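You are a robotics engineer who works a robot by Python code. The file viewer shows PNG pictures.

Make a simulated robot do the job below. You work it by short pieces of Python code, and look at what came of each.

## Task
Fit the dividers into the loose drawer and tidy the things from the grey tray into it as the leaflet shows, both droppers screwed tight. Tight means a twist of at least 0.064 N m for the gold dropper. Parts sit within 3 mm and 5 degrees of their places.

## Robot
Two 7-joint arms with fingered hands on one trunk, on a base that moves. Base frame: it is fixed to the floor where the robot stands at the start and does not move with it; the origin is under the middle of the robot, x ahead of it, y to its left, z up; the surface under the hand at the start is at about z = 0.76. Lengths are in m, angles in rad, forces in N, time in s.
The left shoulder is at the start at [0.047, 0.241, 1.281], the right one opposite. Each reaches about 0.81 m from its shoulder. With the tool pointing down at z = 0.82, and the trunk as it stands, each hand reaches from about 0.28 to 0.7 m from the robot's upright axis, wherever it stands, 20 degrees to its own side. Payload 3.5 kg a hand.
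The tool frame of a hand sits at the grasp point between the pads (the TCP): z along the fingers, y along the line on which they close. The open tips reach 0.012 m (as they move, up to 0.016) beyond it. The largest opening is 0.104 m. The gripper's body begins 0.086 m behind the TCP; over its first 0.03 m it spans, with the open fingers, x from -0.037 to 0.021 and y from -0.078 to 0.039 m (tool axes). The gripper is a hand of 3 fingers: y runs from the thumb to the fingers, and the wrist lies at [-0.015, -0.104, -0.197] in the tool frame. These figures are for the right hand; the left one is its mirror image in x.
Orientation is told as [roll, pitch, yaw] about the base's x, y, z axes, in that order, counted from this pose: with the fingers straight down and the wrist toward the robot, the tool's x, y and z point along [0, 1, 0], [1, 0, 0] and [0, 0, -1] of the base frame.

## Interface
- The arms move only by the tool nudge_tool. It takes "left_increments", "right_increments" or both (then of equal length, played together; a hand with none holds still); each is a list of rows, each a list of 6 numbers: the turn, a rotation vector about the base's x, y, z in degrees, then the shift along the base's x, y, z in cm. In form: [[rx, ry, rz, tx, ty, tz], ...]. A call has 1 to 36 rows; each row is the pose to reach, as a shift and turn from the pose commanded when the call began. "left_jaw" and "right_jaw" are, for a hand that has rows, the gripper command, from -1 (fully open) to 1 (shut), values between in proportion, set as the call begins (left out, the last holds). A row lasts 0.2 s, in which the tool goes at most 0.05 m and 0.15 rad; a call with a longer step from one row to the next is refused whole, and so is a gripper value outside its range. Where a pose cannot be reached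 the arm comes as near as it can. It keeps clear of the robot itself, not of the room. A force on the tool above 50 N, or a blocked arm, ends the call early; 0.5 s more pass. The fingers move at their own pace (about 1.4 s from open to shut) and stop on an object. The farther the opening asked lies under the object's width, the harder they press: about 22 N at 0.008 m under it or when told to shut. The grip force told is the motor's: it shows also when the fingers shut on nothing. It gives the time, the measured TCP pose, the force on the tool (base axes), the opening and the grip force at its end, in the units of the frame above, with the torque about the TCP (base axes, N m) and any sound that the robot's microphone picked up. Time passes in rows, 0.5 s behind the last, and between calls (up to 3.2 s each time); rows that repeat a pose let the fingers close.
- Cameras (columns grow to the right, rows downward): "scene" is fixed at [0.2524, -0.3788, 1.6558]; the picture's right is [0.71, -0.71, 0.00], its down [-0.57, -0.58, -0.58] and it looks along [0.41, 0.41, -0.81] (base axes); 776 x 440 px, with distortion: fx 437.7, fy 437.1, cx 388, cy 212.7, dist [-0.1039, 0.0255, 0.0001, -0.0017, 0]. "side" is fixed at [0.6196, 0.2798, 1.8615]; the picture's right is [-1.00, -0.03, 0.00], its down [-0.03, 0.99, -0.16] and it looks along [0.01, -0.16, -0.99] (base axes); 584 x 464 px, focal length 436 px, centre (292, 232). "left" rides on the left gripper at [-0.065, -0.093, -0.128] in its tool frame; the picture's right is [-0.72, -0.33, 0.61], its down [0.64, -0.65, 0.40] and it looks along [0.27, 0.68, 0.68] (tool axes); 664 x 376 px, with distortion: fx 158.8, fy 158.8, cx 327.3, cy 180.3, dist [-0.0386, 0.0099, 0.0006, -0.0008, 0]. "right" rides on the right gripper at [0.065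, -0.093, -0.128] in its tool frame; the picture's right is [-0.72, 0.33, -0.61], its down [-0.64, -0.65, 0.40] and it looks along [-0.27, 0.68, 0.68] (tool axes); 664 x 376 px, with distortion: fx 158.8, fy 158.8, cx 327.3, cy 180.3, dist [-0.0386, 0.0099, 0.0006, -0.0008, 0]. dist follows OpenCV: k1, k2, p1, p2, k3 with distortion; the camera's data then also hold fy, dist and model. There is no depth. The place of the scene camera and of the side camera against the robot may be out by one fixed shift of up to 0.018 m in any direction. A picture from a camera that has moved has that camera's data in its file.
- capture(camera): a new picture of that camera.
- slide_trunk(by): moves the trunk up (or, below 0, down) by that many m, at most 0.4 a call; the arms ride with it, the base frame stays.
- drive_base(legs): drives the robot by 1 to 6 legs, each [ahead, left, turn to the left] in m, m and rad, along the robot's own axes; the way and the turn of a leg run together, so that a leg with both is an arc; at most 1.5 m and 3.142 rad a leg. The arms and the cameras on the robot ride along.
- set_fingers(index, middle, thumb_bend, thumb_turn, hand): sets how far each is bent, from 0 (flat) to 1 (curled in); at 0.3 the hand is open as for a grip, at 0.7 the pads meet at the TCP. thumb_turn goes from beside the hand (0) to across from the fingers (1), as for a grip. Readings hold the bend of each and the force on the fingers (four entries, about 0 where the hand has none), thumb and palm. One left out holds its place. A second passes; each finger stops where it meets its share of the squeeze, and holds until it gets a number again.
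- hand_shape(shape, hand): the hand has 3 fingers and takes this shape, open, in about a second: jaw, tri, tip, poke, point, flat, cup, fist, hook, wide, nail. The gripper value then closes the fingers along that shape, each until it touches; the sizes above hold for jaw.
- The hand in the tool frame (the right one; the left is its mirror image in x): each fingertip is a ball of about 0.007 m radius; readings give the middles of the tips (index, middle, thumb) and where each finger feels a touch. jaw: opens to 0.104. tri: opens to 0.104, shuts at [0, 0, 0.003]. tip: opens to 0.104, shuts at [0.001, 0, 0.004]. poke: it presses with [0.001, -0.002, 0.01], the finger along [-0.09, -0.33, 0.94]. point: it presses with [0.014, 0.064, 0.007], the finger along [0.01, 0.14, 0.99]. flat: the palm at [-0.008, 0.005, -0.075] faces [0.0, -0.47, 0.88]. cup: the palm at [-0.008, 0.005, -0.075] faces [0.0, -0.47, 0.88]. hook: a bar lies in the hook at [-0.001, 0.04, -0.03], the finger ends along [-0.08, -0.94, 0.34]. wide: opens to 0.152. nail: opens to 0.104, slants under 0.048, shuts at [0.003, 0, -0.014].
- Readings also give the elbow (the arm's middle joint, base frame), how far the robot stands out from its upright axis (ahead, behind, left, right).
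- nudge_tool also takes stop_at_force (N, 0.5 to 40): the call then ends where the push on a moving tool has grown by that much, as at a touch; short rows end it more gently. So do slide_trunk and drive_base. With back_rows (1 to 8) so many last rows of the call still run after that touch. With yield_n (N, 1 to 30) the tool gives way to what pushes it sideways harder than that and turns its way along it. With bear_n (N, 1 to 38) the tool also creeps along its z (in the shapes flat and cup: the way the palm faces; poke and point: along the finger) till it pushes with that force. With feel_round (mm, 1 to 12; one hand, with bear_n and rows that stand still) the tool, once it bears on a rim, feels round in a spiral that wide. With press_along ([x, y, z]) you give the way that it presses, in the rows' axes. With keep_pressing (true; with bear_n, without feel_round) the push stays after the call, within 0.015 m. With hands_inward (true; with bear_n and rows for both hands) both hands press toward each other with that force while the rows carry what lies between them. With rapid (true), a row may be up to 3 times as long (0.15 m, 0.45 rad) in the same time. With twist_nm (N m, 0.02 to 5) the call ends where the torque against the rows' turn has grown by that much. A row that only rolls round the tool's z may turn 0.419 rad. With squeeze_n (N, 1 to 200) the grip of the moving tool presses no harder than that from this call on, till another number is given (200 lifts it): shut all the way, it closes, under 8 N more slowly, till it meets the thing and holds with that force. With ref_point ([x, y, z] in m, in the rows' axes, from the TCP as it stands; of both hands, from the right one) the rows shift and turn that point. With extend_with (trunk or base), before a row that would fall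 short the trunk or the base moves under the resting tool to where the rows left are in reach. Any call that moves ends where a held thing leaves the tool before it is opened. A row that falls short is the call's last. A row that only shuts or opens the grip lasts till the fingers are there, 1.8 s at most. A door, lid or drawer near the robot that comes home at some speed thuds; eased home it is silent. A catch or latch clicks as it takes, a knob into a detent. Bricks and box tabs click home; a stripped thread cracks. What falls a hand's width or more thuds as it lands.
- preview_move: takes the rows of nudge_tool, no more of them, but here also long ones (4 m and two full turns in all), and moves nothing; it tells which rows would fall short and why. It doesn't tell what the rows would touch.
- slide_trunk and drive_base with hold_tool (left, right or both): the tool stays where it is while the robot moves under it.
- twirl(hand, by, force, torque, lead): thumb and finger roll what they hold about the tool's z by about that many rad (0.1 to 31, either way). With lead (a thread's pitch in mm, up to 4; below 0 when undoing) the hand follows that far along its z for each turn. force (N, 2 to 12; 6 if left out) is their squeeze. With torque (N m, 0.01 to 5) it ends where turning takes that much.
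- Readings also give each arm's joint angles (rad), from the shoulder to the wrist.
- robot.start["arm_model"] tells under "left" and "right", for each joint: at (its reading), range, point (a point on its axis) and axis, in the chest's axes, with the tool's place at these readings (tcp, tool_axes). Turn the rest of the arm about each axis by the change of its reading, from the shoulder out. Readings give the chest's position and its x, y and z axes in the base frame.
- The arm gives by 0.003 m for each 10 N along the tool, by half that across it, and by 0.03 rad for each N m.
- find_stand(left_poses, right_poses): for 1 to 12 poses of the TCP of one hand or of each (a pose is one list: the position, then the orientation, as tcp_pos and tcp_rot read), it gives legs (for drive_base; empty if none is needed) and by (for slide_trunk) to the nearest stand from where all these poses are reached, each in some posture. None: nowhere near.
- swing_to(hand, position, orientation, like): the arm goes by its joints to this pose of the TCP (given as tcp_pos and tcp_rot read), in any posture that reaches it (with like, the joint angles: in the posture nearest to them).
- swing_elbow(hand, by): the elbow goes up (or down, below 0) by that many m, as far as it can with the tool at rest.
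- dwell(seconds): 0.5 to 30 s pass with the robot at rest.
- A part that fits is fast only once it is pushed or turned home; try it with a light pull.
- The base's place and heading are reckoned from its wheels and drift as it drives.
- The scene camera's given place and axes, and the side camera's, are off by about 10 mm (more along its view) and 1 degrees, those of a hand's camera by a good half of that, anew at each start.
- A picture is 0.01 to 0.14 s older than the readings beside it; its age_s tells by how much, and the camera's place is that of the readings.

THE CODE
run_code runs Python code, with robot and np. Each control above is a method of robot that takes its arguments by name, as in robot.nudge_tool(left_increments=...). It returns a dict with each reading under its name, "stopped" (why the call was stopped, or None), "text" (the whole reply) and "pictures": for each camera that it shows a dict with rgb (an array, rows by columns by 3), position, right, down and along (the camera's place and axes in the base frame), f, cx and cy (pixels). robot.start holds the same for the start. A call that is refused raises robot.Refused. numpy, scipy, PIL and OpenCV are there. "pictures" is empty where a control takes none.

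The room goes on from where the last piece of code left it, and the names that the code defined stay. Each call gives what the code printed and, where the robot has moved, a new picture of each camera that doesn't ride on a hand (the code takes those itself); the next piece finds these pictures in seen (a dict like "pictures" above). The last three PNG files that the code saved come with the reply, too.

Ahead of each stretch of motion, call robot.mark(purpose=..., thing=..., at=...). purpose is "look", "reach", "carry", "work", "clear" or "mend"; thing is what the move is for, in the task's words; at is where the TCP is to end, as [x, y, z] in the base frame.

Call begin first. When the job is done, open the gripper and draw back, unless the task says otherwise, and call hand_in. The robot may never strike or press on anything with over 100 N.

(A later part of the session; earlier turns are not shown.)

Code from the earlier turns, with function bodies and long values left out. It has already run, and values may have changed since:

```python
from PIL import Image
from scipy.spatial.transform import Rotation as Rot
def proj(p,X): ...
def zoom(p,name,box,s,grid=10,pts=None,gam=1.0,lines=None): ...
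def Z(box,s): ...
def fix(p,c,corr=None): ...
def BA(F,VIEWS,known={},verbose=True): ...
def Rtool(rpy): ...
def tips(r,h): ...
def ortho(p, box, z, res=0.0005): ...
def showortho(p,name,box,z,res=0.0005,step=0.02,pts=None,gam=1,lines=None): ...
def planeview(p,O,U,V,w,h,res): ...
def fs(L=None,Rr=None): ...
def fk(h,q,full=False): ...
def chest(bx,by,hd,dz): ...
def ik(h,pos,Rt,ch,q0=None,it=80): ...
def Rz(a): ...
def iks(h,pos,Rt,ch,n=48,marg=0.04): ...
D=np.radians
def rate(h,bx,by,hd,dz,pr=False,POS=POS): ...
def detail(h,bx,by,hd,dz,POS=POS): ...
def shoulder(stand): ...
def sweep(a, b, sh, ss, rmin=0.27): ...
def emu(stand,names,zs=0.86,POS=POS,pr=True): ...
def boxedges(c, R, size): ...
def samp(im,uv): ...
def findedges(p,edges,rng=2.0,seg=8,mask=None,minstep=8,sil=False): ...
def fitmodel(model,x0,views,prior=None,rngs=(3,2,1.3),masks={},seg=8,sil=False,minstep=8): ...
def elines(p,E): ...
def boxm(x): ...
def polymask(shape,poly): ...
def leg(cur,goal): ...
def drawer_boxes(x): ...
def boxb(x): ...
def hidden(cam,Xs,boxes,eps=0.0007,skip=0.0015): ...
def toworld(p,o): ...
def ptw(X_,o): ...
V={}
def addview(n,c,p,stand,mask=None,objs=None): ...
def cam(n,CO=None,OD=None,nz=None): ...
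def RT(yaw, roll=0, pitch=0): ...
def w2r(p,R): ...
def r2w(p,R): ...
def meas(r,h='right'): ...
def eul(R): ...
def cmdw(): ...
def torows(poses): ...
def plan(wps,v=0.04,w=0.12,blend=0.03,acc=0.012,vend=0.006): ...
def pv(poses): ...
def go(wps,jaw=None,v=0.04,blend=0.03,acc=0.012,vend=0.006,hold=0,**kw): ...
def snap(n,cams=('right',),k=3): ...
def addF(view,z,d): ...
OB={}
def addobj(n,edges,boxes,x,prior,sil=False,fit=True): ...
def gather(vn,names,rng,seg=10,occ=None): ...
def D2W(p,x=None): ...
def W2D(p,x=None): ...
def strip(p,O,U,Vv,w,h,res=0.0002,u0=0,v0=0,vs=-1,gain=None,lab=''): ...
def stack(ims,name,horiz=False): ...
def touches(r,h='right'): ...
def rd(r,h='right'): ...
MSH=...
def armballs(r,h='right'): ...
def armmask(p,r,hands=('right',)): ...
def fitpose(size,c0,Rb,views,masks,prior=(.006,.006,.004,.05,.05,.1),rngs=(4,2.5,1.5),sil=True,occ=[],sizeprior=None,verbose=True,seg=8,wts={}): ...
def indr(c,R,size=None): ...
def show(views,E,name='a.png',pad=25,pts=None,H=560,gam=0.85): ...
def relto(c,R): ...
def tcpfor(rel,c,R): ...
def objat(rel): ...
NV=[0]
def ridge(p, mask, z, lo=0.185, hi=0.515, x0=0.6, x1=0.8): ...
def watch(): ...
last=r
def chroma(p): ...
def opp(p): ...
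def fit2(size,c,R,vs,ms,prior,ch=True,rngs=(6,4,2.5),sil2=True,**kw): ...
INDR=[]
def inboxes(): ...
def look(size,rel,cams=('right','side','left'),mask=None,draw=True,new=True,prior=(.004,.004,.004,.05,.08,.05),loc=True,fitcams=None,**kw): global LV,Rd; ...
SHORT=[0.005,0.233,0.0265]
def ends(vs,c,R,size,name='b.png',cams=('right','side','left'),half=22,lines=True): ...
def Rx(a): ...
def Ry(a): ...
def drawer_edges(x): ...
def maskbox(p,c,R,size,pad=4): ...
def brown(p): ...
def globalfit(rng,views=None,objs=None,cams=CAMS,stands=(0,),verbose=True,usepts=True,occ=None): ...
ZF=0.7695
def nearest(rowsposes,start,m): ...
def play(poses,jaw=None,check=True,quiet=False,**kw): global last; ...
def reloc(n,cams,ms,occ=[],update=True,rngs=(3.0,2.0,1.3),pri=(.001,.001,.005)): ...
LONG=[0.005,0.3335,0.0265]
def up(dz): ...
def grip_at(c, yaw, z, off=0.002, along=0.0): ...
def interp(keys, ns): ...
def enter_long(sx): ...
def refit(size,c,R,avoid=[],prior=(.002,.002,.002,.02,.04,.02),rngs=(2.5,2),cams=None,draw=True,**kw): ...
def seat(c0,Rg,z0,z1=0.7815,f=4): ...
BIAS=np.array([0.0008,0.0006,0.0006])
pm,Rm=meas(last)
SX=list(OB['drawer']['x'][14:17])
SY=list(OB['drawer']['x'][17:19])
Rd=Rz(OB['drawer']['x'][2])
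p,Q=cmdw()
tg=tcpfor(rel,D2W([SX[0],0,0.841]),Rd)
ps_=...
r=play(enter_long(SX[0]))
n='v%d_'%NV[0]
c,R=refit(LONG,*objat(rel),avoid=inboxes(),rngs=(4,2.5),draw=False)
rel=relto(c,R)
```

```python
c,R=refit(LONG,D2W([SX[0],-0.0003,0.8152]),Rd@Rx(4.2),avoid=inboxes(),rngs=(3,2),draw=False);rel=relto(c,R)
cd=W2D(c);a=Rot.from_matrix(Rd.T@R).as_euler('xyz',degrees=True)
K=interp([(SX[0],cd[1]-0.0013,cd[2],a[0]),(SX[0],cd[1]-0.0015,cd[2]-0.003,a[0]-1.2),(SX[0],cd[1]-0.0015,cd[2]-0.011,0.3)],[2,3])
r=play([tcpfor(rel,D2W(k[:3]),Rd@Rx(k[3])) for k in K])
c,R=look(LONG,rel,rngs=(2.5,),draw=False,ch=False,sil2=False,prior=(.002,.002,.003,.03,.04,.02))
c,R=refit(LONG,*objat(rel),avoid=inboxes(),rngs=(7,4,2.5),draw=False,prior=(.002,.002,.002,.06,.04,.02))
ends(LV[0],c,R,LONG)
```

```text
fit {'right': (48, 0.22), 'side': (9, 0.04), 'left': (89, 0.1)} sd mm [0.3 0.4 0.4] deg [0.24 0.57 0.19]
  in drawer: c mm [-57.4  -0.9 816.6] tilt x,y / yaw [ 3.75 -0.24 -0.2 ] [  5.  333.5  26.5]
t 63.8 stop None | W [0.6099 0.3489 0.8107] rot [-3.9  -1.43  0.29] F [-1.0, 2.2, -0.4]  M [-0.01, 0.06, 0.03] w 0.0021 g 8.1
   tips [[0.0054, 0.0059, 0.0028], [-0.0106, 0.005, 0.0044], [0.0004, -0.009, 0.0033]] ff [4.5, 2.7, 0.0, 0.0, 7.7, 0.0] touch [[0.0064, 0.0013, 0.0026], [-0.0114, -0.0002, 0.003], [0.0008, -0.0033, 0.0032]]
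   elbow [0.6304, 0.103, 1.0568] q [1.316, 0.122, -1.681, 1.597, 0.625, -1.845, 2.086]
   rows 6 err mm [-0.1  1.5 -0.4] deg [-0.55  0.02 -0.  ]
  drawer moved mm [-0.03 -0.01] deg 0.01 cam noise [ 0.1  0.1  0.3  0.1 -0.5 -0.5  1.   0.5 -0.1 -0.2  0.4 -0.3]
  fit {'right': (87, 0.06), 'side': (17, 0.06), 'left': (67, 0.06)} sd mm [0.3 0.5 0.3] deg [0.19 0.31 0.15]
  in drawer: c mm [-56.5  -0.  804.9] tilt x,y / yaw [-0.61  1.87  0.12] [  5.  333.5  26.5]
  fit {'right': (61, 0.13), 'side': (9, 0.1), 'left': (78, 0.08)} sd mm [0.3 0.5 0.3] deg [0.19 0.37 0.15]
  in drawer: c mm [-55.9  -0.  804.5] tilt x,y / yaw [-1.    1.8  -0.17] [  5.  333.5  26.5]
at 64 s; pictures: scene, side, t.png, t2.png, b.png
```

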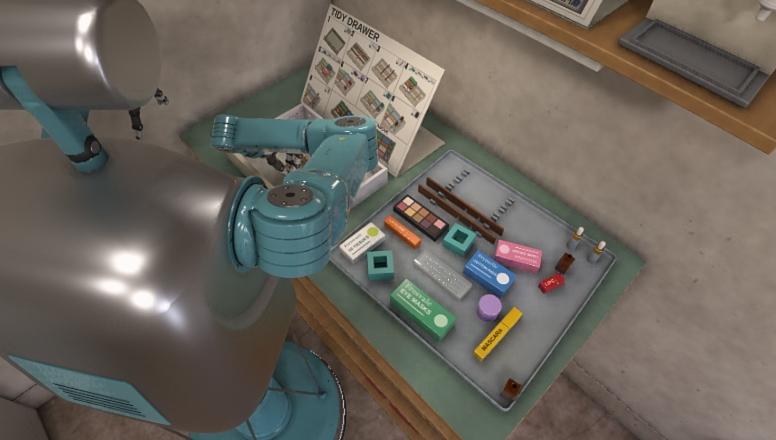

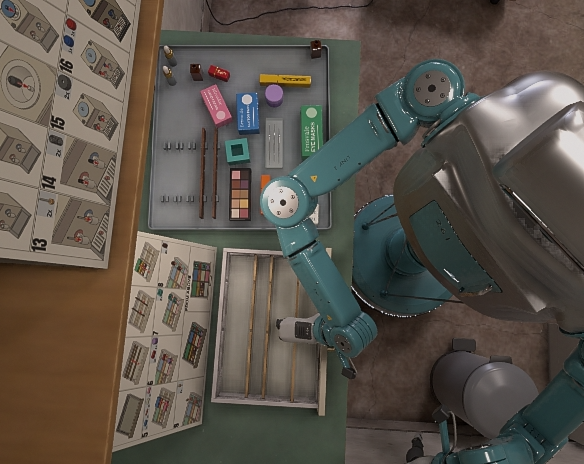

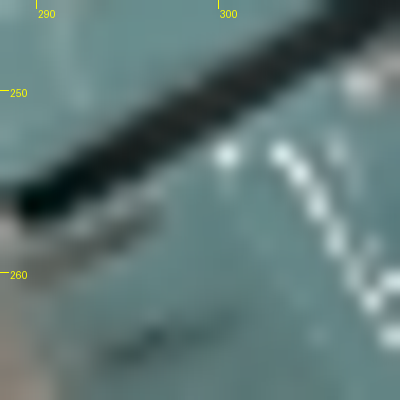

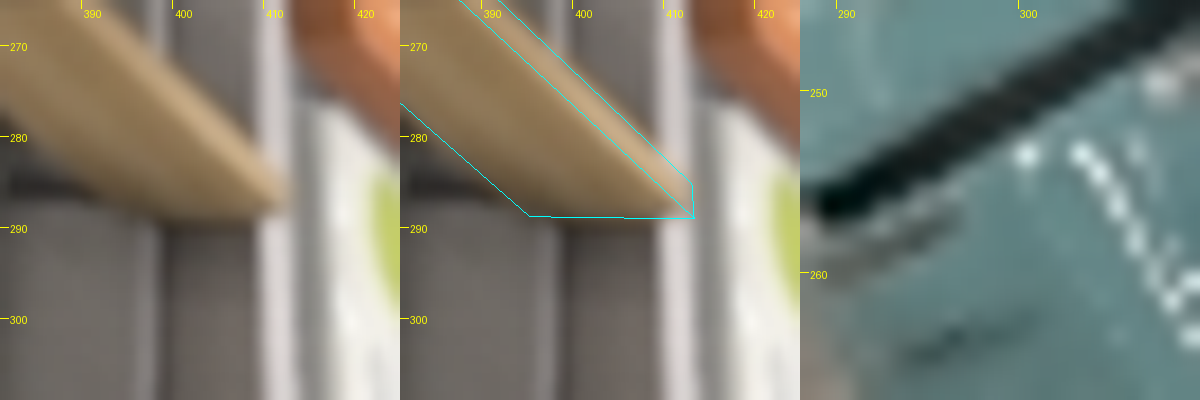

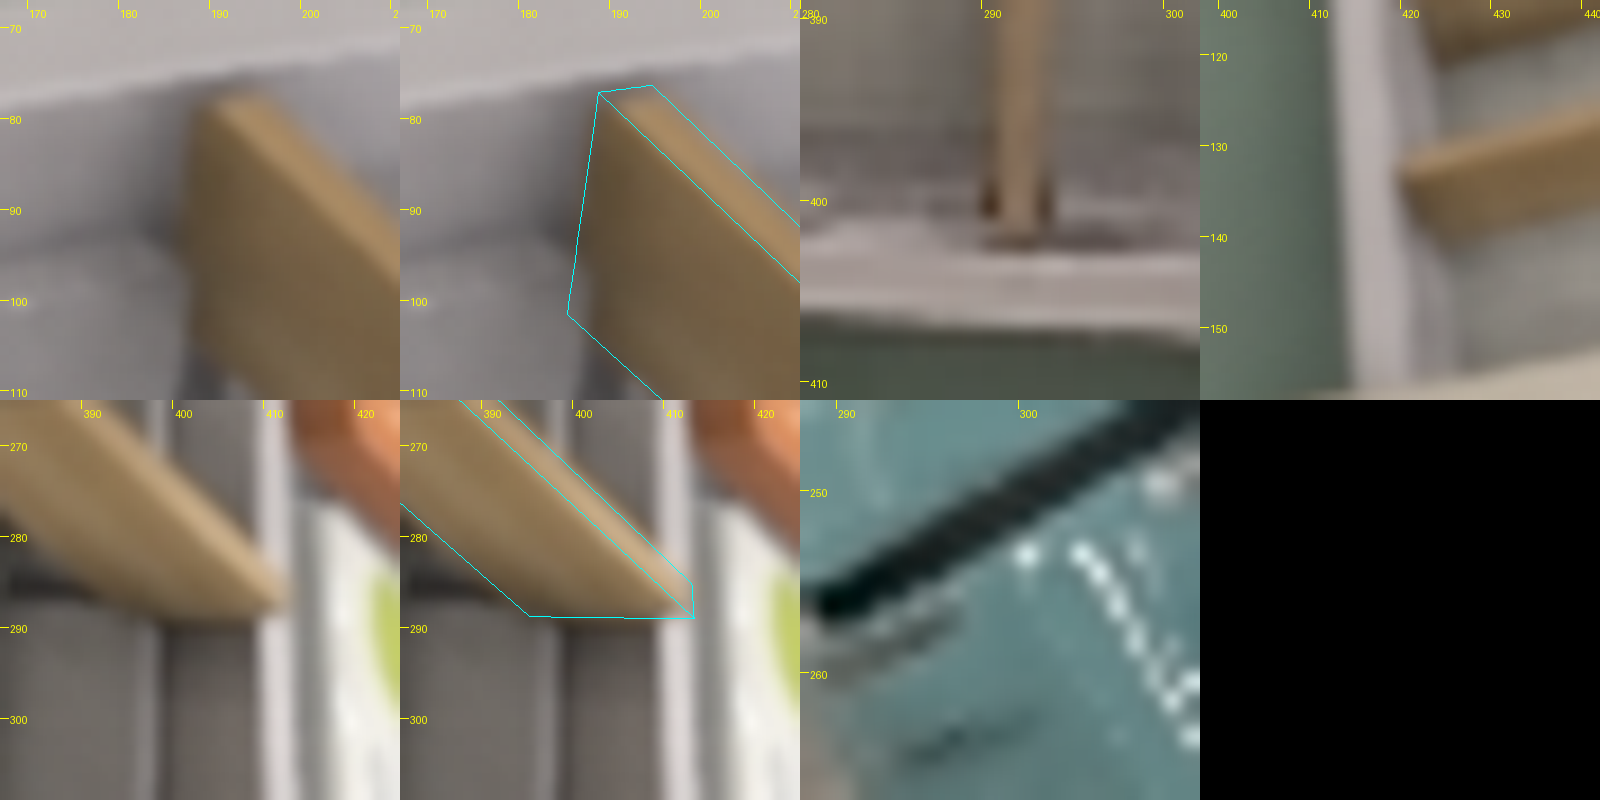

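```python
rel=relto(c,R);cd=W2D(c)
K=interp([(SX[0],cd[1]+0.0009,cd[2]-0.001,-0.7),(SX[0],cd[1]+0.001,0.7845,0),(SX[0],cd[1]+0.001,0.7815,0)],[4,1])
r=play([tcpfor(rel,D2W(k[:3]),Rd@Rx(k[3])@Ry(0.8)) for k in K],stop_at_force=4.5)
c,R=look(LONG,rel,rngs=(2.5,),draw=False,ch=False,sil2=False,prior=(.002,.002,.003,.03,.04,.02))
ends(LV[0],c,R,LONG,cams=('right','left'))
```

```text
t 65.3 stop None | W [0.6096 0.3487 0.7907] rot [-2.92 -2.46  0.23] F [-0.7, -0.9, 3.3]  M [-0.02, 0.01, -0.03] w 0.0021 g 8.5
   tips [[0.0054, 0.0059, 0.0028], [-0.0106, 0.005, 0.0044], [0.0004, -0.009, 0.0033]] ff [4.8, 3.0, 0.1, 0.1, 8.1, 0.0] touch [[0.006, 0.0006, 0.0028], [-0.0108, 0.0002, 0.0037], [0.0004, -0.0037, 0.0025]]
   elbow [0.6228, 0.0993, 1.044] q [1.274, 0.113, -1.712, 1.562, 0.567, -1.806, 2.108]
   rows 6 err mm [-0.1  0.4  2.6] deg [-0.54  0.02 -0.18]
  drawer moved mm [ 0.01 -0.01] deg 0.02 cam noise [-0.1 -1.7 -0.3  0.  -0.1 -0.6  0.9  0.6  0.2 -0.1  0.4 -0.5]
  fit {'right': (81, 0.08), 'side': (16, 0.09), 'left': (147, 0.12)} sd mm [0.3 0.7 0.4] deg [0.23 0.29 0.18]
  in drawer: c mm [-56.8   1.2 783.7] tilt x,y / yaw [0.29 1.27 0.08] [  5.  333.5  26.5]
at 65 s; pictures: scene, side, t.png, t2.png, b.png
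```

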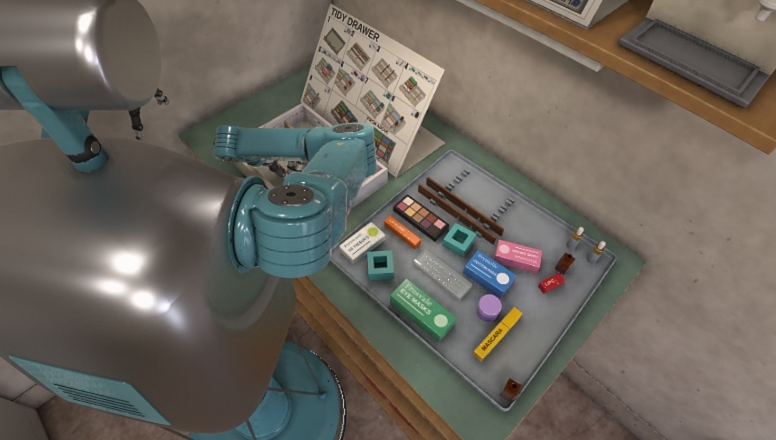

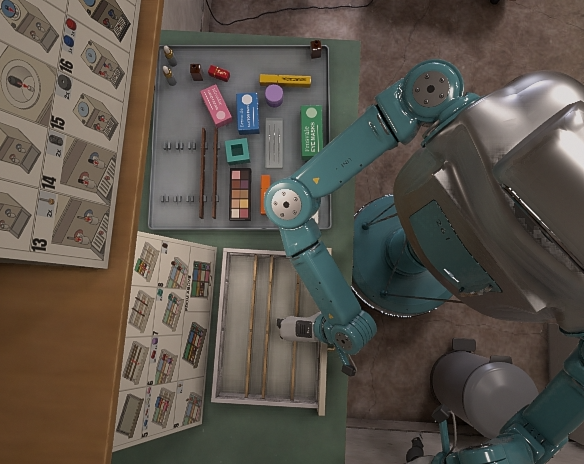

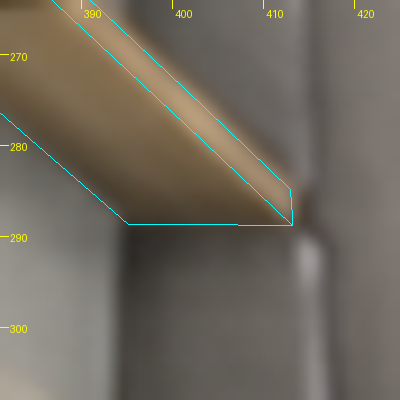

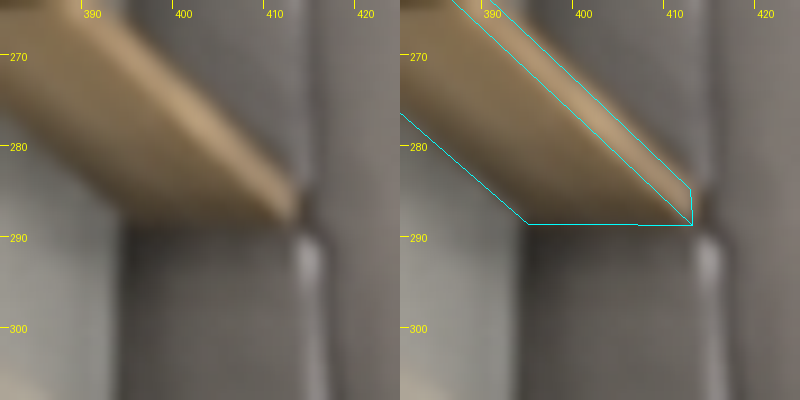

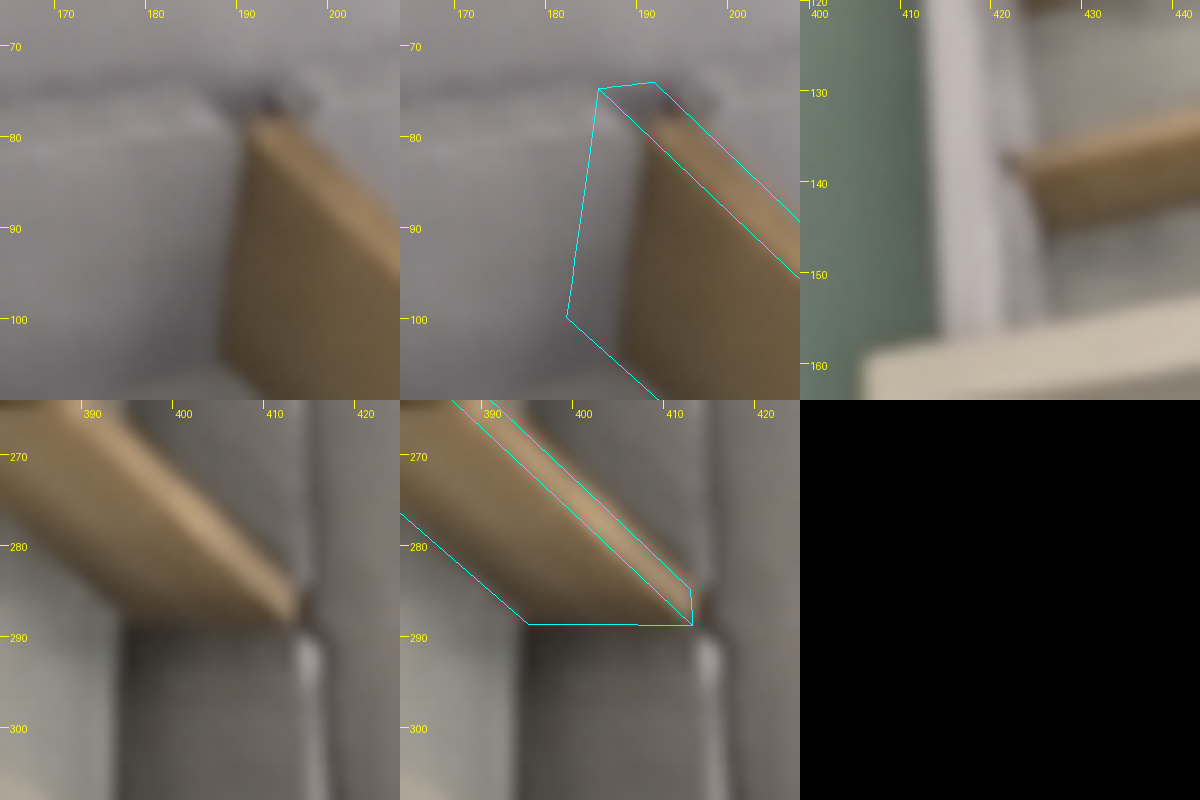

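```python
INDR.append((np.array([SX[0],0,ZF+0.01325]),np.eye(3),LONG))
g=grip_at(OB['S1']['x'][:2],1.8,0.788,along=0.020);g=(g[0]-BIAS,g[1])
ps_=[cmdw()]+plan([up(0.05),(np.array([0.68,0.25,0.875]),RT(2)),(np.array([0.79,0.04,0.875]),RT(2)),(g[0]+[0,0,0.055],g[1]),g],v=0.045,w=0.14,blend=0.035,acc=0.012,vend=0.005)
print(len(ps_),pv(ps_))
robot.mark(purpose='reach',thing='short divider',at=[float(v) for v in g[0]])
r=play(ps_,jaw=0.015)
snap('g4_',('right','side','left'))
for k in('g4_r','g4_side','g4_l'): V[k]['objs']=[]
p=cam('g4_r');zoom(p,'a.png',(130,70,460,330),3.5,lines=elines(p,boxm(OB['S1']['x'])+boxm(OB['S2']['x'])),grid=20)
zoom(cam('g4_side'),'b.png',(200,235,360,425),5)
```

```text
17 every row is in reach
t 69.8 stop None | W [ 0.8589 -0.0053  0.7873] rot [-0.52  0.06  2.01] F [-0.2, -1.0, 0.5]  M [0.01, 0.01, 0.0] w 0.0152 g 0.1
   tips [[0.006, 0.013, 0.0041], [-0.0104, 0.0139, 0.0042], [0.0, -0.0154, 0.0037]] ff [0.1, 0.0, 0.0, 0.0, 0.0, 0.1] touch [None, None, None]
   elbow [0.6409, -0.2287, 1.1345] q [1.306, 1.321, -1.744, 1.808, 0.543, -0.92, 1.593]
   rows 17 err mm [ 1.9 -0.2 -0.1] deg [-0.52  0.04  0.21]
at 70 s; pictures: scene, side, a.png, b.png
```

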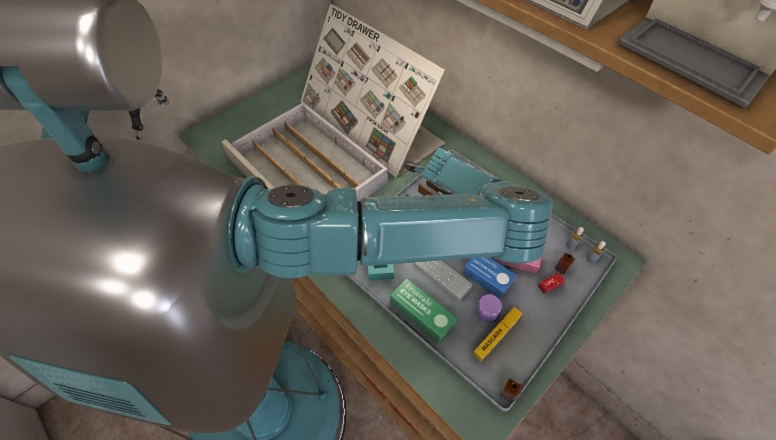

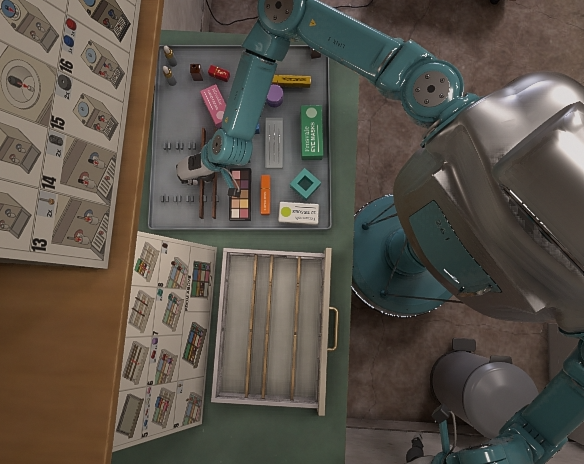

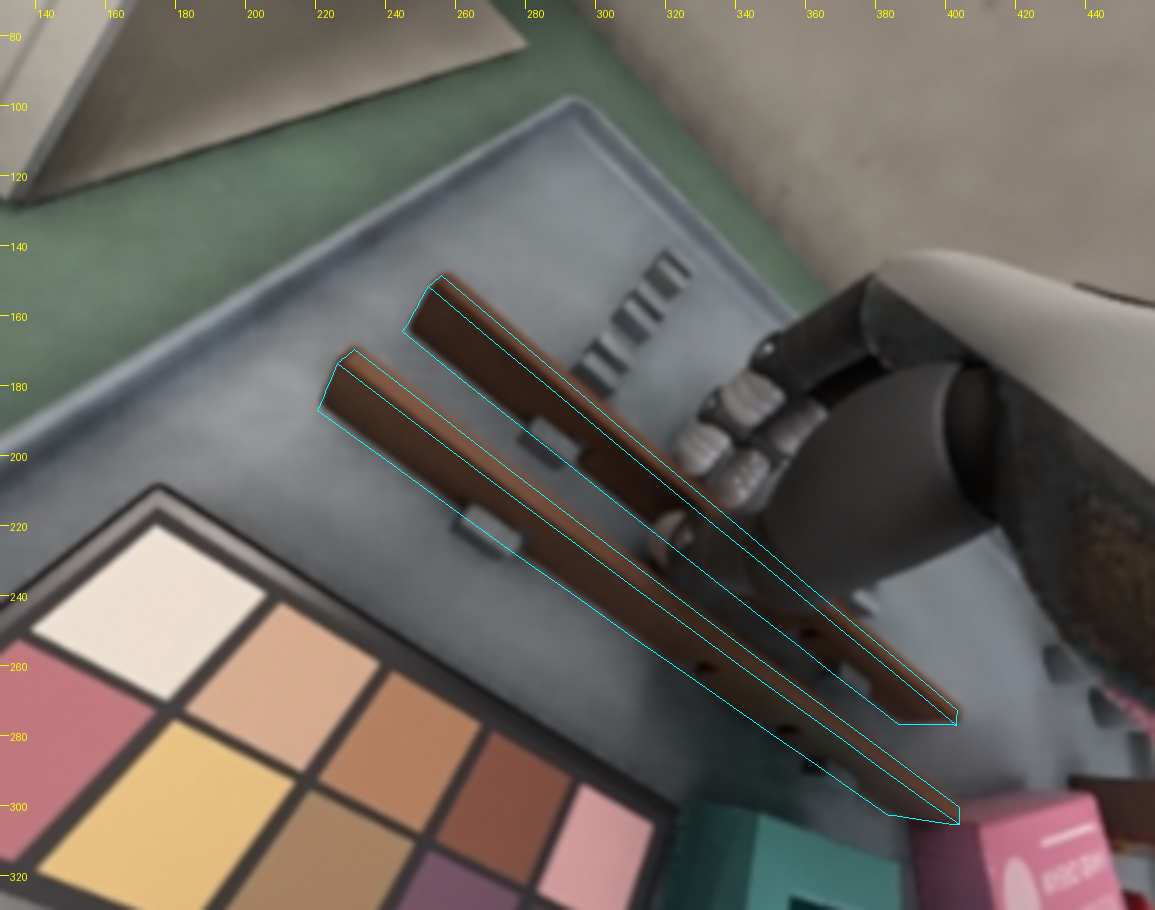

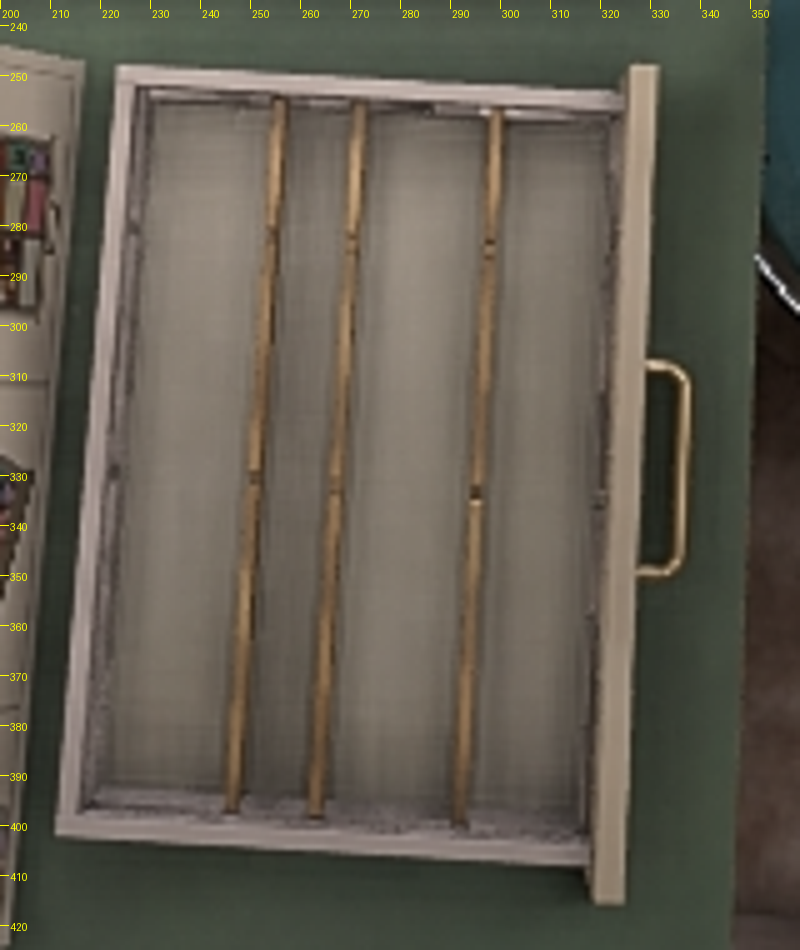

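```python
r=play([cmdw()]*5,jaw=0.0,squeeze_n=8)
assert r['right_finger forces'][4]>4
rel=relto(np.r_[OB['S1']['x'][:2],0.7803],Rz(D(1.8)))
rel=(rel[0],rel[1]@Rz(D(-1.5))@Ry(2.5))
RS=Rd@Rz(np.pi/2)
tg=tcpfor(rel,D2W([0,SY[0],0.846]),RS)
robot.mark(purpose='carry',thing='short divider',at=[float(tg[0][0]),float(tg[0][1]),0.792])
ps_=plan([up(0.06),(np.array([0.77,0.08,0.878]),RT(35)),(np.array([0.67,0.26,0.878]),RT(78)),(tg[0]+[0.0,-0.02,0.02],tg[1]),tg],v=0.036,w=0.11,blend=0.03,acc=0.008)
print(len(ps_),pv(ps_))
r=play(ps_)
c,R=look(SHORT,rel,rngs=(7,4,2.5),ch=False,sil2=True);rel=relto(c,R)
```

```text
t 71.4 stop None | W [ 0.8578 -0.0044  0.7888] rot [-0.52  0.06  2.01] F [-1.1, -0.4, 0.0] [-0.85, 0.06, -0.05] M [0.02, 0.0, 0.03] w 0.0019 g 8.5
   tips [[0.0058, 0.0069, 0.0044], [-0.0107, 0.0068, 0.0031], [0.0001, -0.0096, 0.0029]] ff [4.0, 2.2, 0.0, 0.0, 8.0, 0.0] touch [[0.0053, 0.0021, 0.0028], [-0.0108, 0.0015, 0.0027], [-0.0001, -0.0034, 0.0029]]
   elbow [0.6409, -0.2287, 1.1345] q [1.306, 1.323, -1.744, 1.81, 0.541, -0.922, 1.595]
   rows 5 err mm [0.8 0.7 1.4] deg [-0.52  0.04  0.21]
21 every row is in reach
t 75.9 stop None | W [0.6463 0.3653 0.8543] rot [-0.69 -2.46 90.18] F [0.6, 0.7, -0.6]  M [-0.03, 0.04, 0.01] w 0.0019 g 8.1
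   tips [[0.0052, 0.0078, 0.0039], [-0.0107, 0.0068, 0.0031], [0.0001, -0.0096, 0.0029]] ff [4.6, 2.8, 0.0, 0.1, 7.2, 0.0] touch [[0.0058, 0.0018, 0.0033], [-0.0113, 0.0018, 0.003], [-0.001, -0.0032, 0.0035]]
   elbow [0.6931, -0.0154, 1.1163] q [1.506, 0.583, -1.721, 1.721, 1.101, -0.677, 0.367]
   rows 21 err mm [0.  0.1 1.2] deg [-0.03 -0.62  0.05]
  drawer moved mm [-0.06  0.03] deg -0.09 cam noise [-0.2  0.1  1.2 -0.  -0.3 -0.2  0.5  0.3  0.2 -0.1  0.4 -0.2]
  fit {'right': (33, 0.1), 'side': (14, 0.21), 'left': (9, 0.21)} sd mm [0.3 0.2 0.3] deg [0.38 0.17 0.1 ]
  in drawer: c mm [  2.1  16.7 845.3] tilt x,y / yaw [ 1.48  2.38 90.84] [  5.  233.   26.5]
at 76 s; pictures: scene, side, t.png
```

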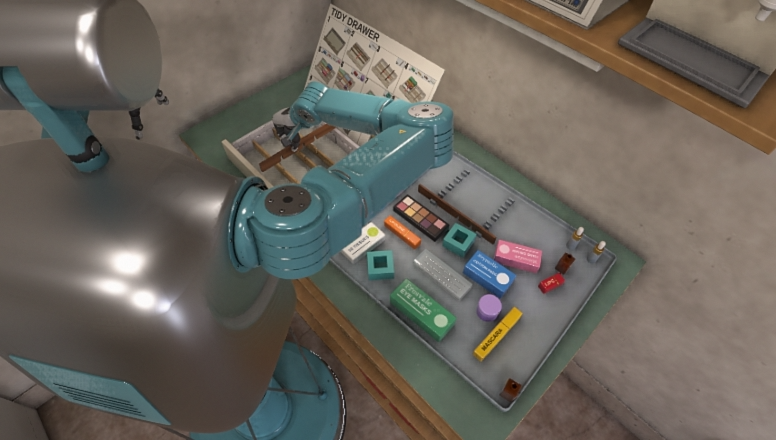

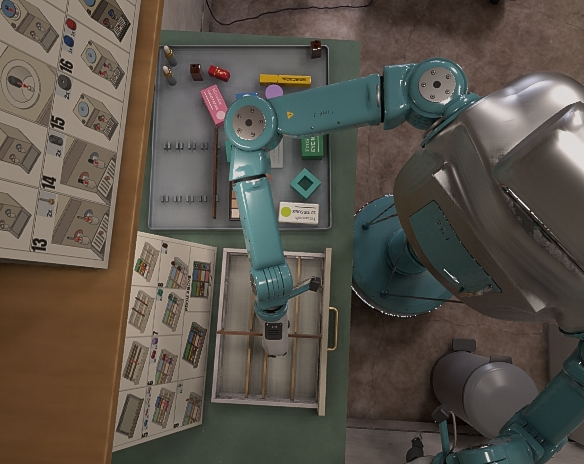

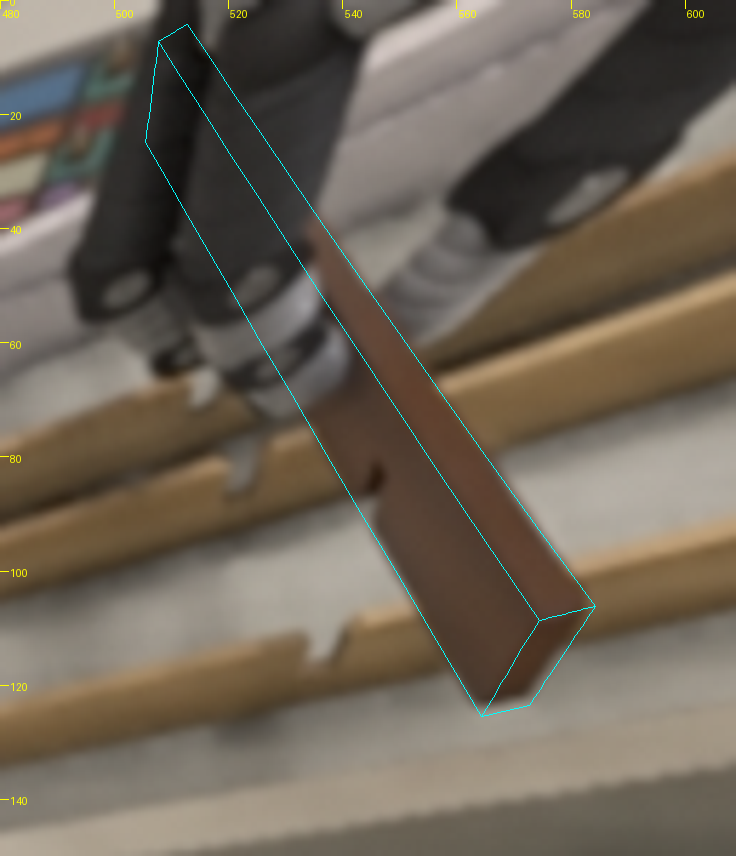

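```python
def show(views,E,name='a.png',pad=18,pts=None,H=620,gam=0.8):
    ims=[]
    for k,p in views.items():
        L=elines(p,E)
        if not L: continue
        q=np.vstack(L);Hh,Ww=p['rgb'].shape[:2]
        b=(int(max(0,q[:,0].min()-pad)),int(max(0,q[:,1].min()-pad)),int(min(Ww,q[:,0].max()+pad)),int(min(Hh,q[:,1].max()+pad)))
        if b[2]-b[0]<10 or b[3]-b[1]<10: continue
        s=min(H/(b[3]-b[1]),H*1.1/(b[2]-b[0]),12)
        zoom(p,'/tmp/t.jpg',b,s,grid=20,lines=L,gam=gam,pts=None if pts is None else proj(p,pts));ims.append(Image.open('/tmp/t.jpg').copy())
    stack(ims,name,True)
def zim(p,box,s,**kw):
    zoom(p,'/tmp/t.bmp',box,s,**kw);return Image.open('/tmp/t.bmp').copy()
def show(views,E,name='a.png',pad=18,pts=None,H=620,gam=0.8):
    ims=[]
    for k,p in views.items():
        L=elines(p,E)
        if not L: continue
        q=np.vstack(L);Hh,Ww=p['rgb'].shape[:2]
        b=(int(max(0,q[:,0].min()-pad)),int(max(0,q[:,1].min()-pad)),int(min(Ww,q[:,0].max()+pad)),int(min(Hh,q[:,1].max()+pad)))
        if b[2]-b[0]<10 or b[3]-b[1]<10: continue
        s=min(H/(b[3]-b[1]),H*1.1/(b[2]-b[0]),12)
        ims.append(zim(p,b,s,grid=20,lines=L,gam=gam,pts=None if pts is None else proj(p,pts)))
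    stack(ims,name,True)
def ends(vs,c,R,size,name='b.png',cams=('right','side','left'),half=22):
    ims=[];E=boxedges(c,R,size)
    for s in(1,-1):
        row=[]
        for k in cams:
            if k not in vs: continue
            p=vs[k];e=c+R[:,1]*s*size[1]/2;u,v=proj(p,e)[0];h=half if k!='side' else half//2
            H,W=p['rgb'].shape[:2]
            if not(0<u<W and 0<v<H) or (e-p['position'])@p['along']<0: continue
            b=(int(u-h),int(v-h),int(u+h),int(v+h))
            for ln in((None,elines(p,E)) if k=='right' else (None,)): row.append(zim(p,b,360/(2*h),grid=10,gam=0.75,lines=ln))
        stack(row,'/tmp/t2.bmp',True);ims.append(Image.open('/tmp/t2.bmp').copy())
    stack(ims,name)
vs=LV[0]
show(vs,boxedges(c,R,SHORT))
stack([strip(vs['right'],c+R@[-0.0025,0.13,0.022],-R[:,1],-R[:,2],0.26,0.045,0.00018,-0.13,0.022),strip(vs['side'],D2W([-0.13,0.035,0.8585]),Rd[:,0],-Rd[:,1],0.26,0.04,0.00018,-0.13,0.035)],'b.png')
zoom(vs['right'],'c.png',(60,40,520,376),3,grid=20,lines=elines(vs['right'],drawer_edges(OB['drawer']['x'])+sum([boxedges(*b) for b in inboxes()],[])))
```

```text
at 76 s; pictures: a.png, b.png, c.png
```

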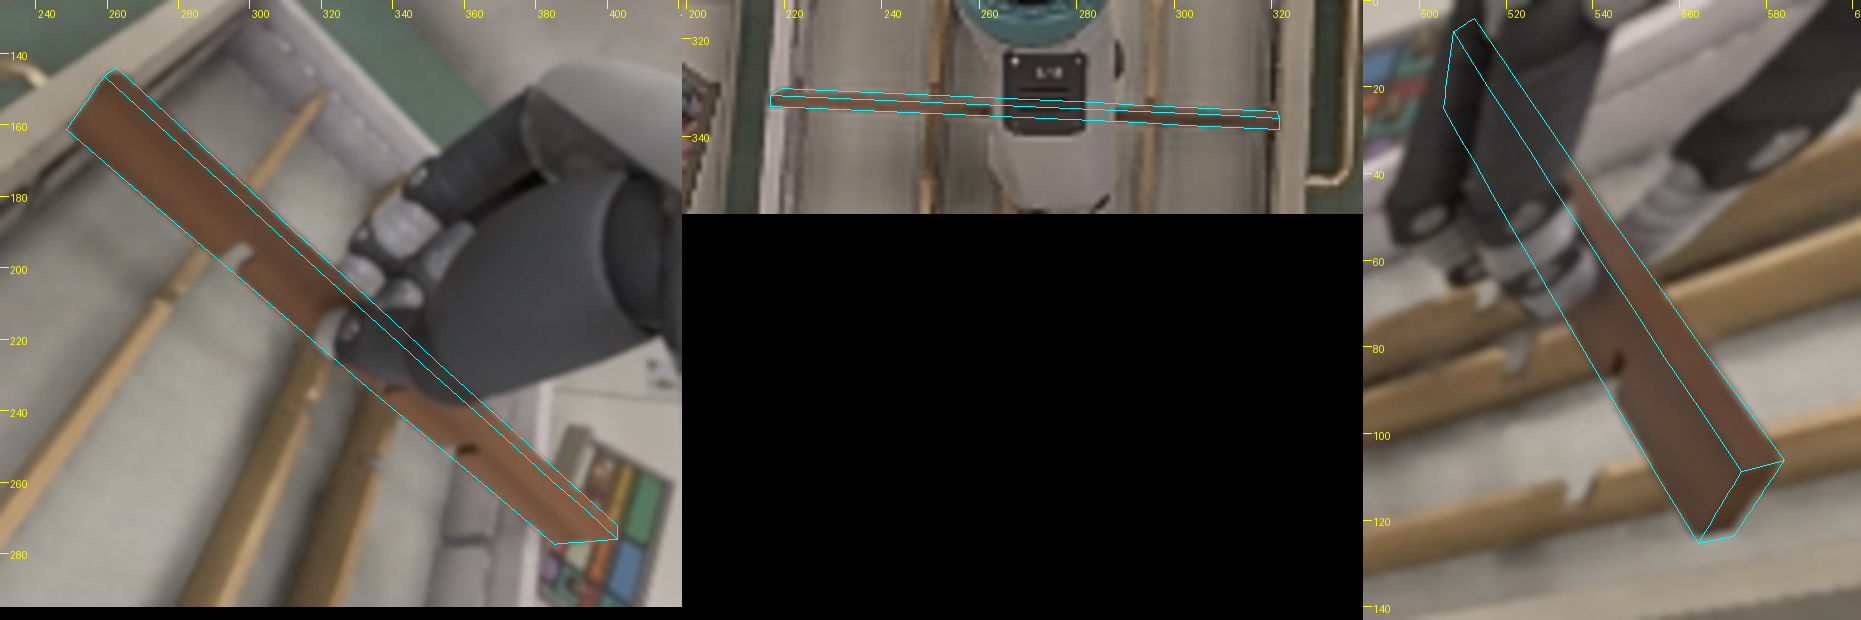

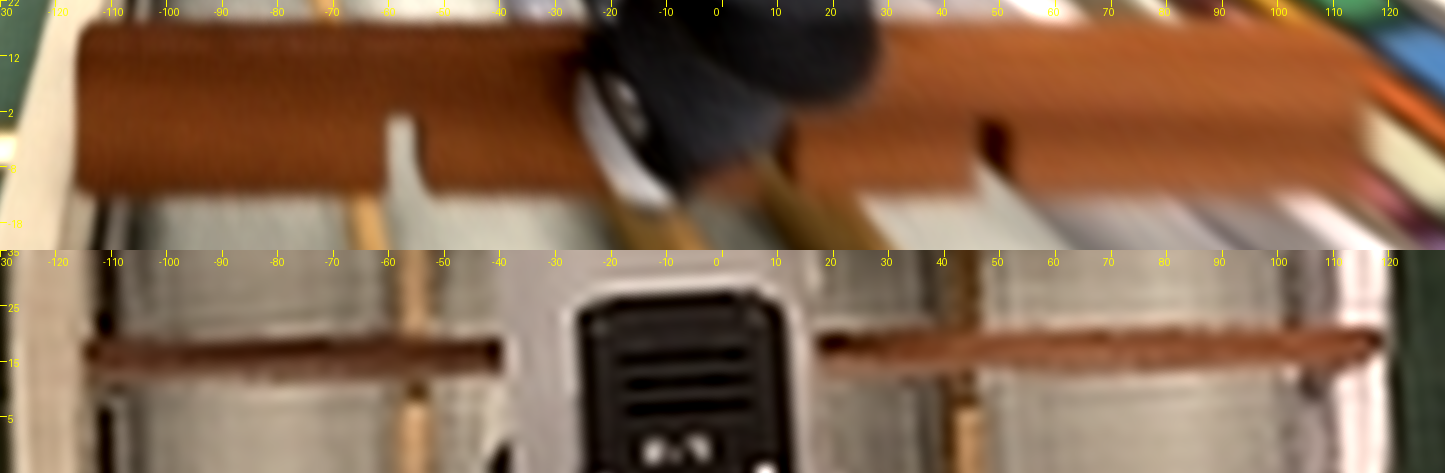

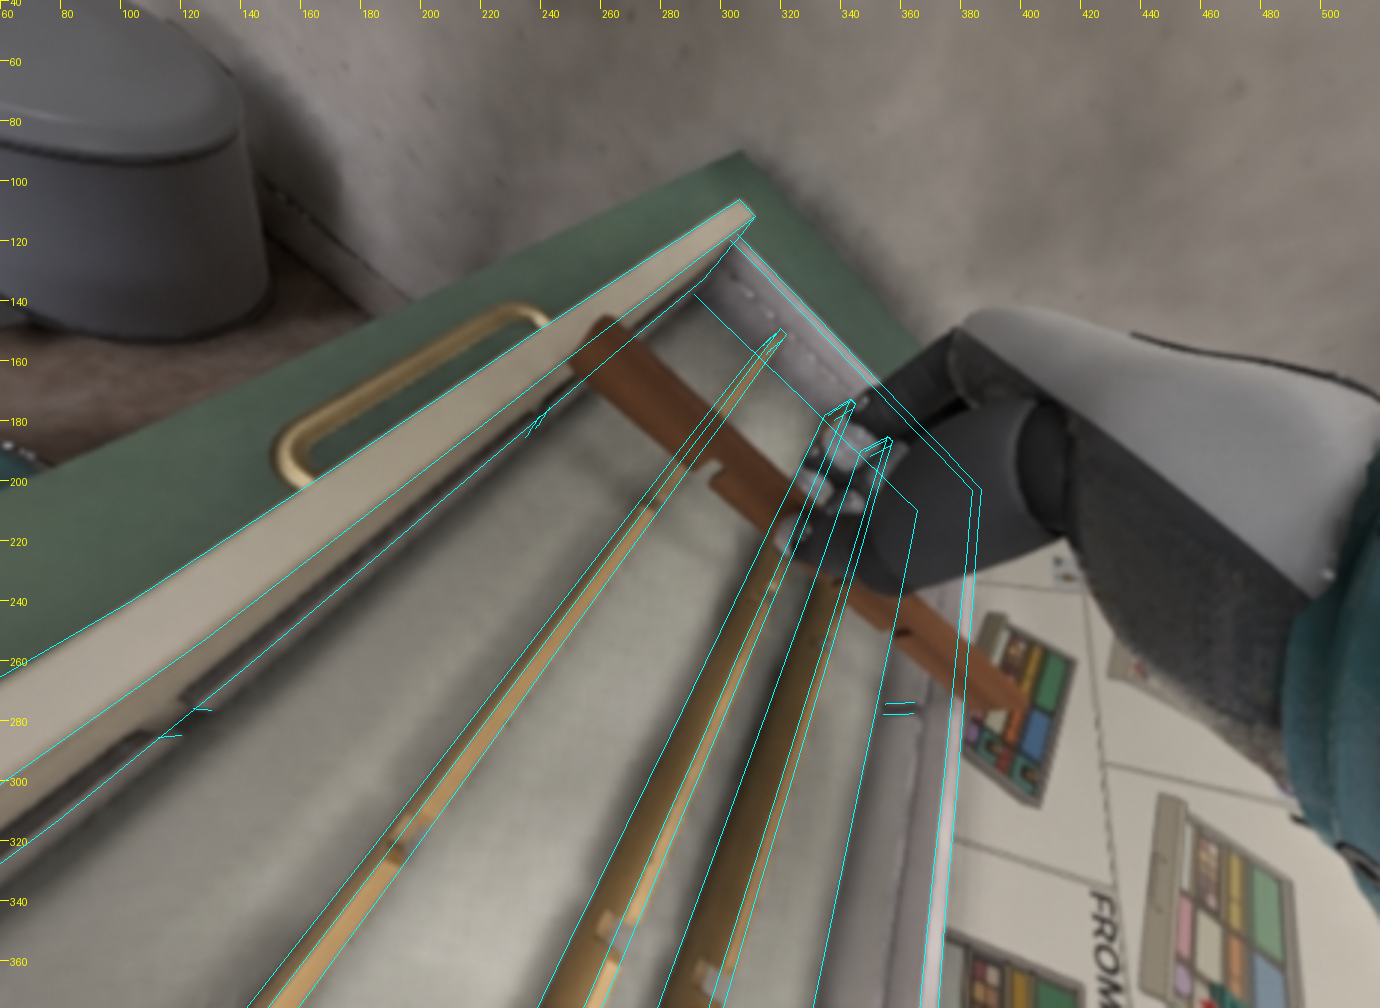

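```python
RS=Rd@Rz(np.pi/2)
def enter_short(sy):
    K=interp([(0.0012,sy,0.8435,-0.5),(0.0011,sy,0.835,-1),(0.0001,sy,0.8315,-1),(0.0002,sy,0.825,-0.5),(0.0003,sy,0.8165,0)],[3,1,2,2])
    return [tcpfor(rel,D2W(k[:3]),RS@Rx(k[3])) for k in K]
r=play(enter_short(SY[0]))
c,R=look(SHORT,rel,rngs=(4,2.5),ch=False,sil2=True,draw=False);rel=relto(c,R)
show(LV[0],boxedges(c,R,SHORT))
ends(LV[0],c,R,SHORT)
```

```text
t 78.3 stop None | W [0.6443 0.3648 0.8253] rot [-1.95 -4.81 89.38] F [-2.6, 1.1, 1.3]  M [0.02, -0.03, 0.01] w 0.0024 g 8.2
   tips [[0.0052, 0.0078, 0.0039], [-0.0111, 0.0066, 0.0034], [0.0001, -0.0096, 0.0029]] ff [4.5, 3.4, 0.0, 0.0, 7.3, 0.0] touch [[0.0061, 0.0009, 0.0025], [-0.0108, 0.0024, 0.0034], [0.0002, -0.0032, 0.0037]]
   elbow [0.6873, -0.0207, 1.0949] q [1.419, 0.586, -1.716, 1.717, 0.93, -0.625, 0.449]
   rows 9 err mm [0.1 0.4 1.5] deg [-0.05 -0.37 -0.05]
  drawer moved mm [0.04 0.02] deg 0.03 cam noise [-0.4  0.1  0.7 -0.4 -0.5  0.3  0.5  0.4  0.3 -0.1  0.4 -0.3]
  fit {'right': (33, 0.07), 'side': (11, 0.15), 'left': (6, 0.07)} sd mm [0.3 0.2 0.2] deg [0.47 0.18 0.1 ]
  in drawer: c mm [  0.3  16.2 819. ] tilt x,y / yaw [-3.56 -0.13 89.89] [  5.  233.   26.5]
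at 78 s; pictures: scene, side, a.png, b.png
```

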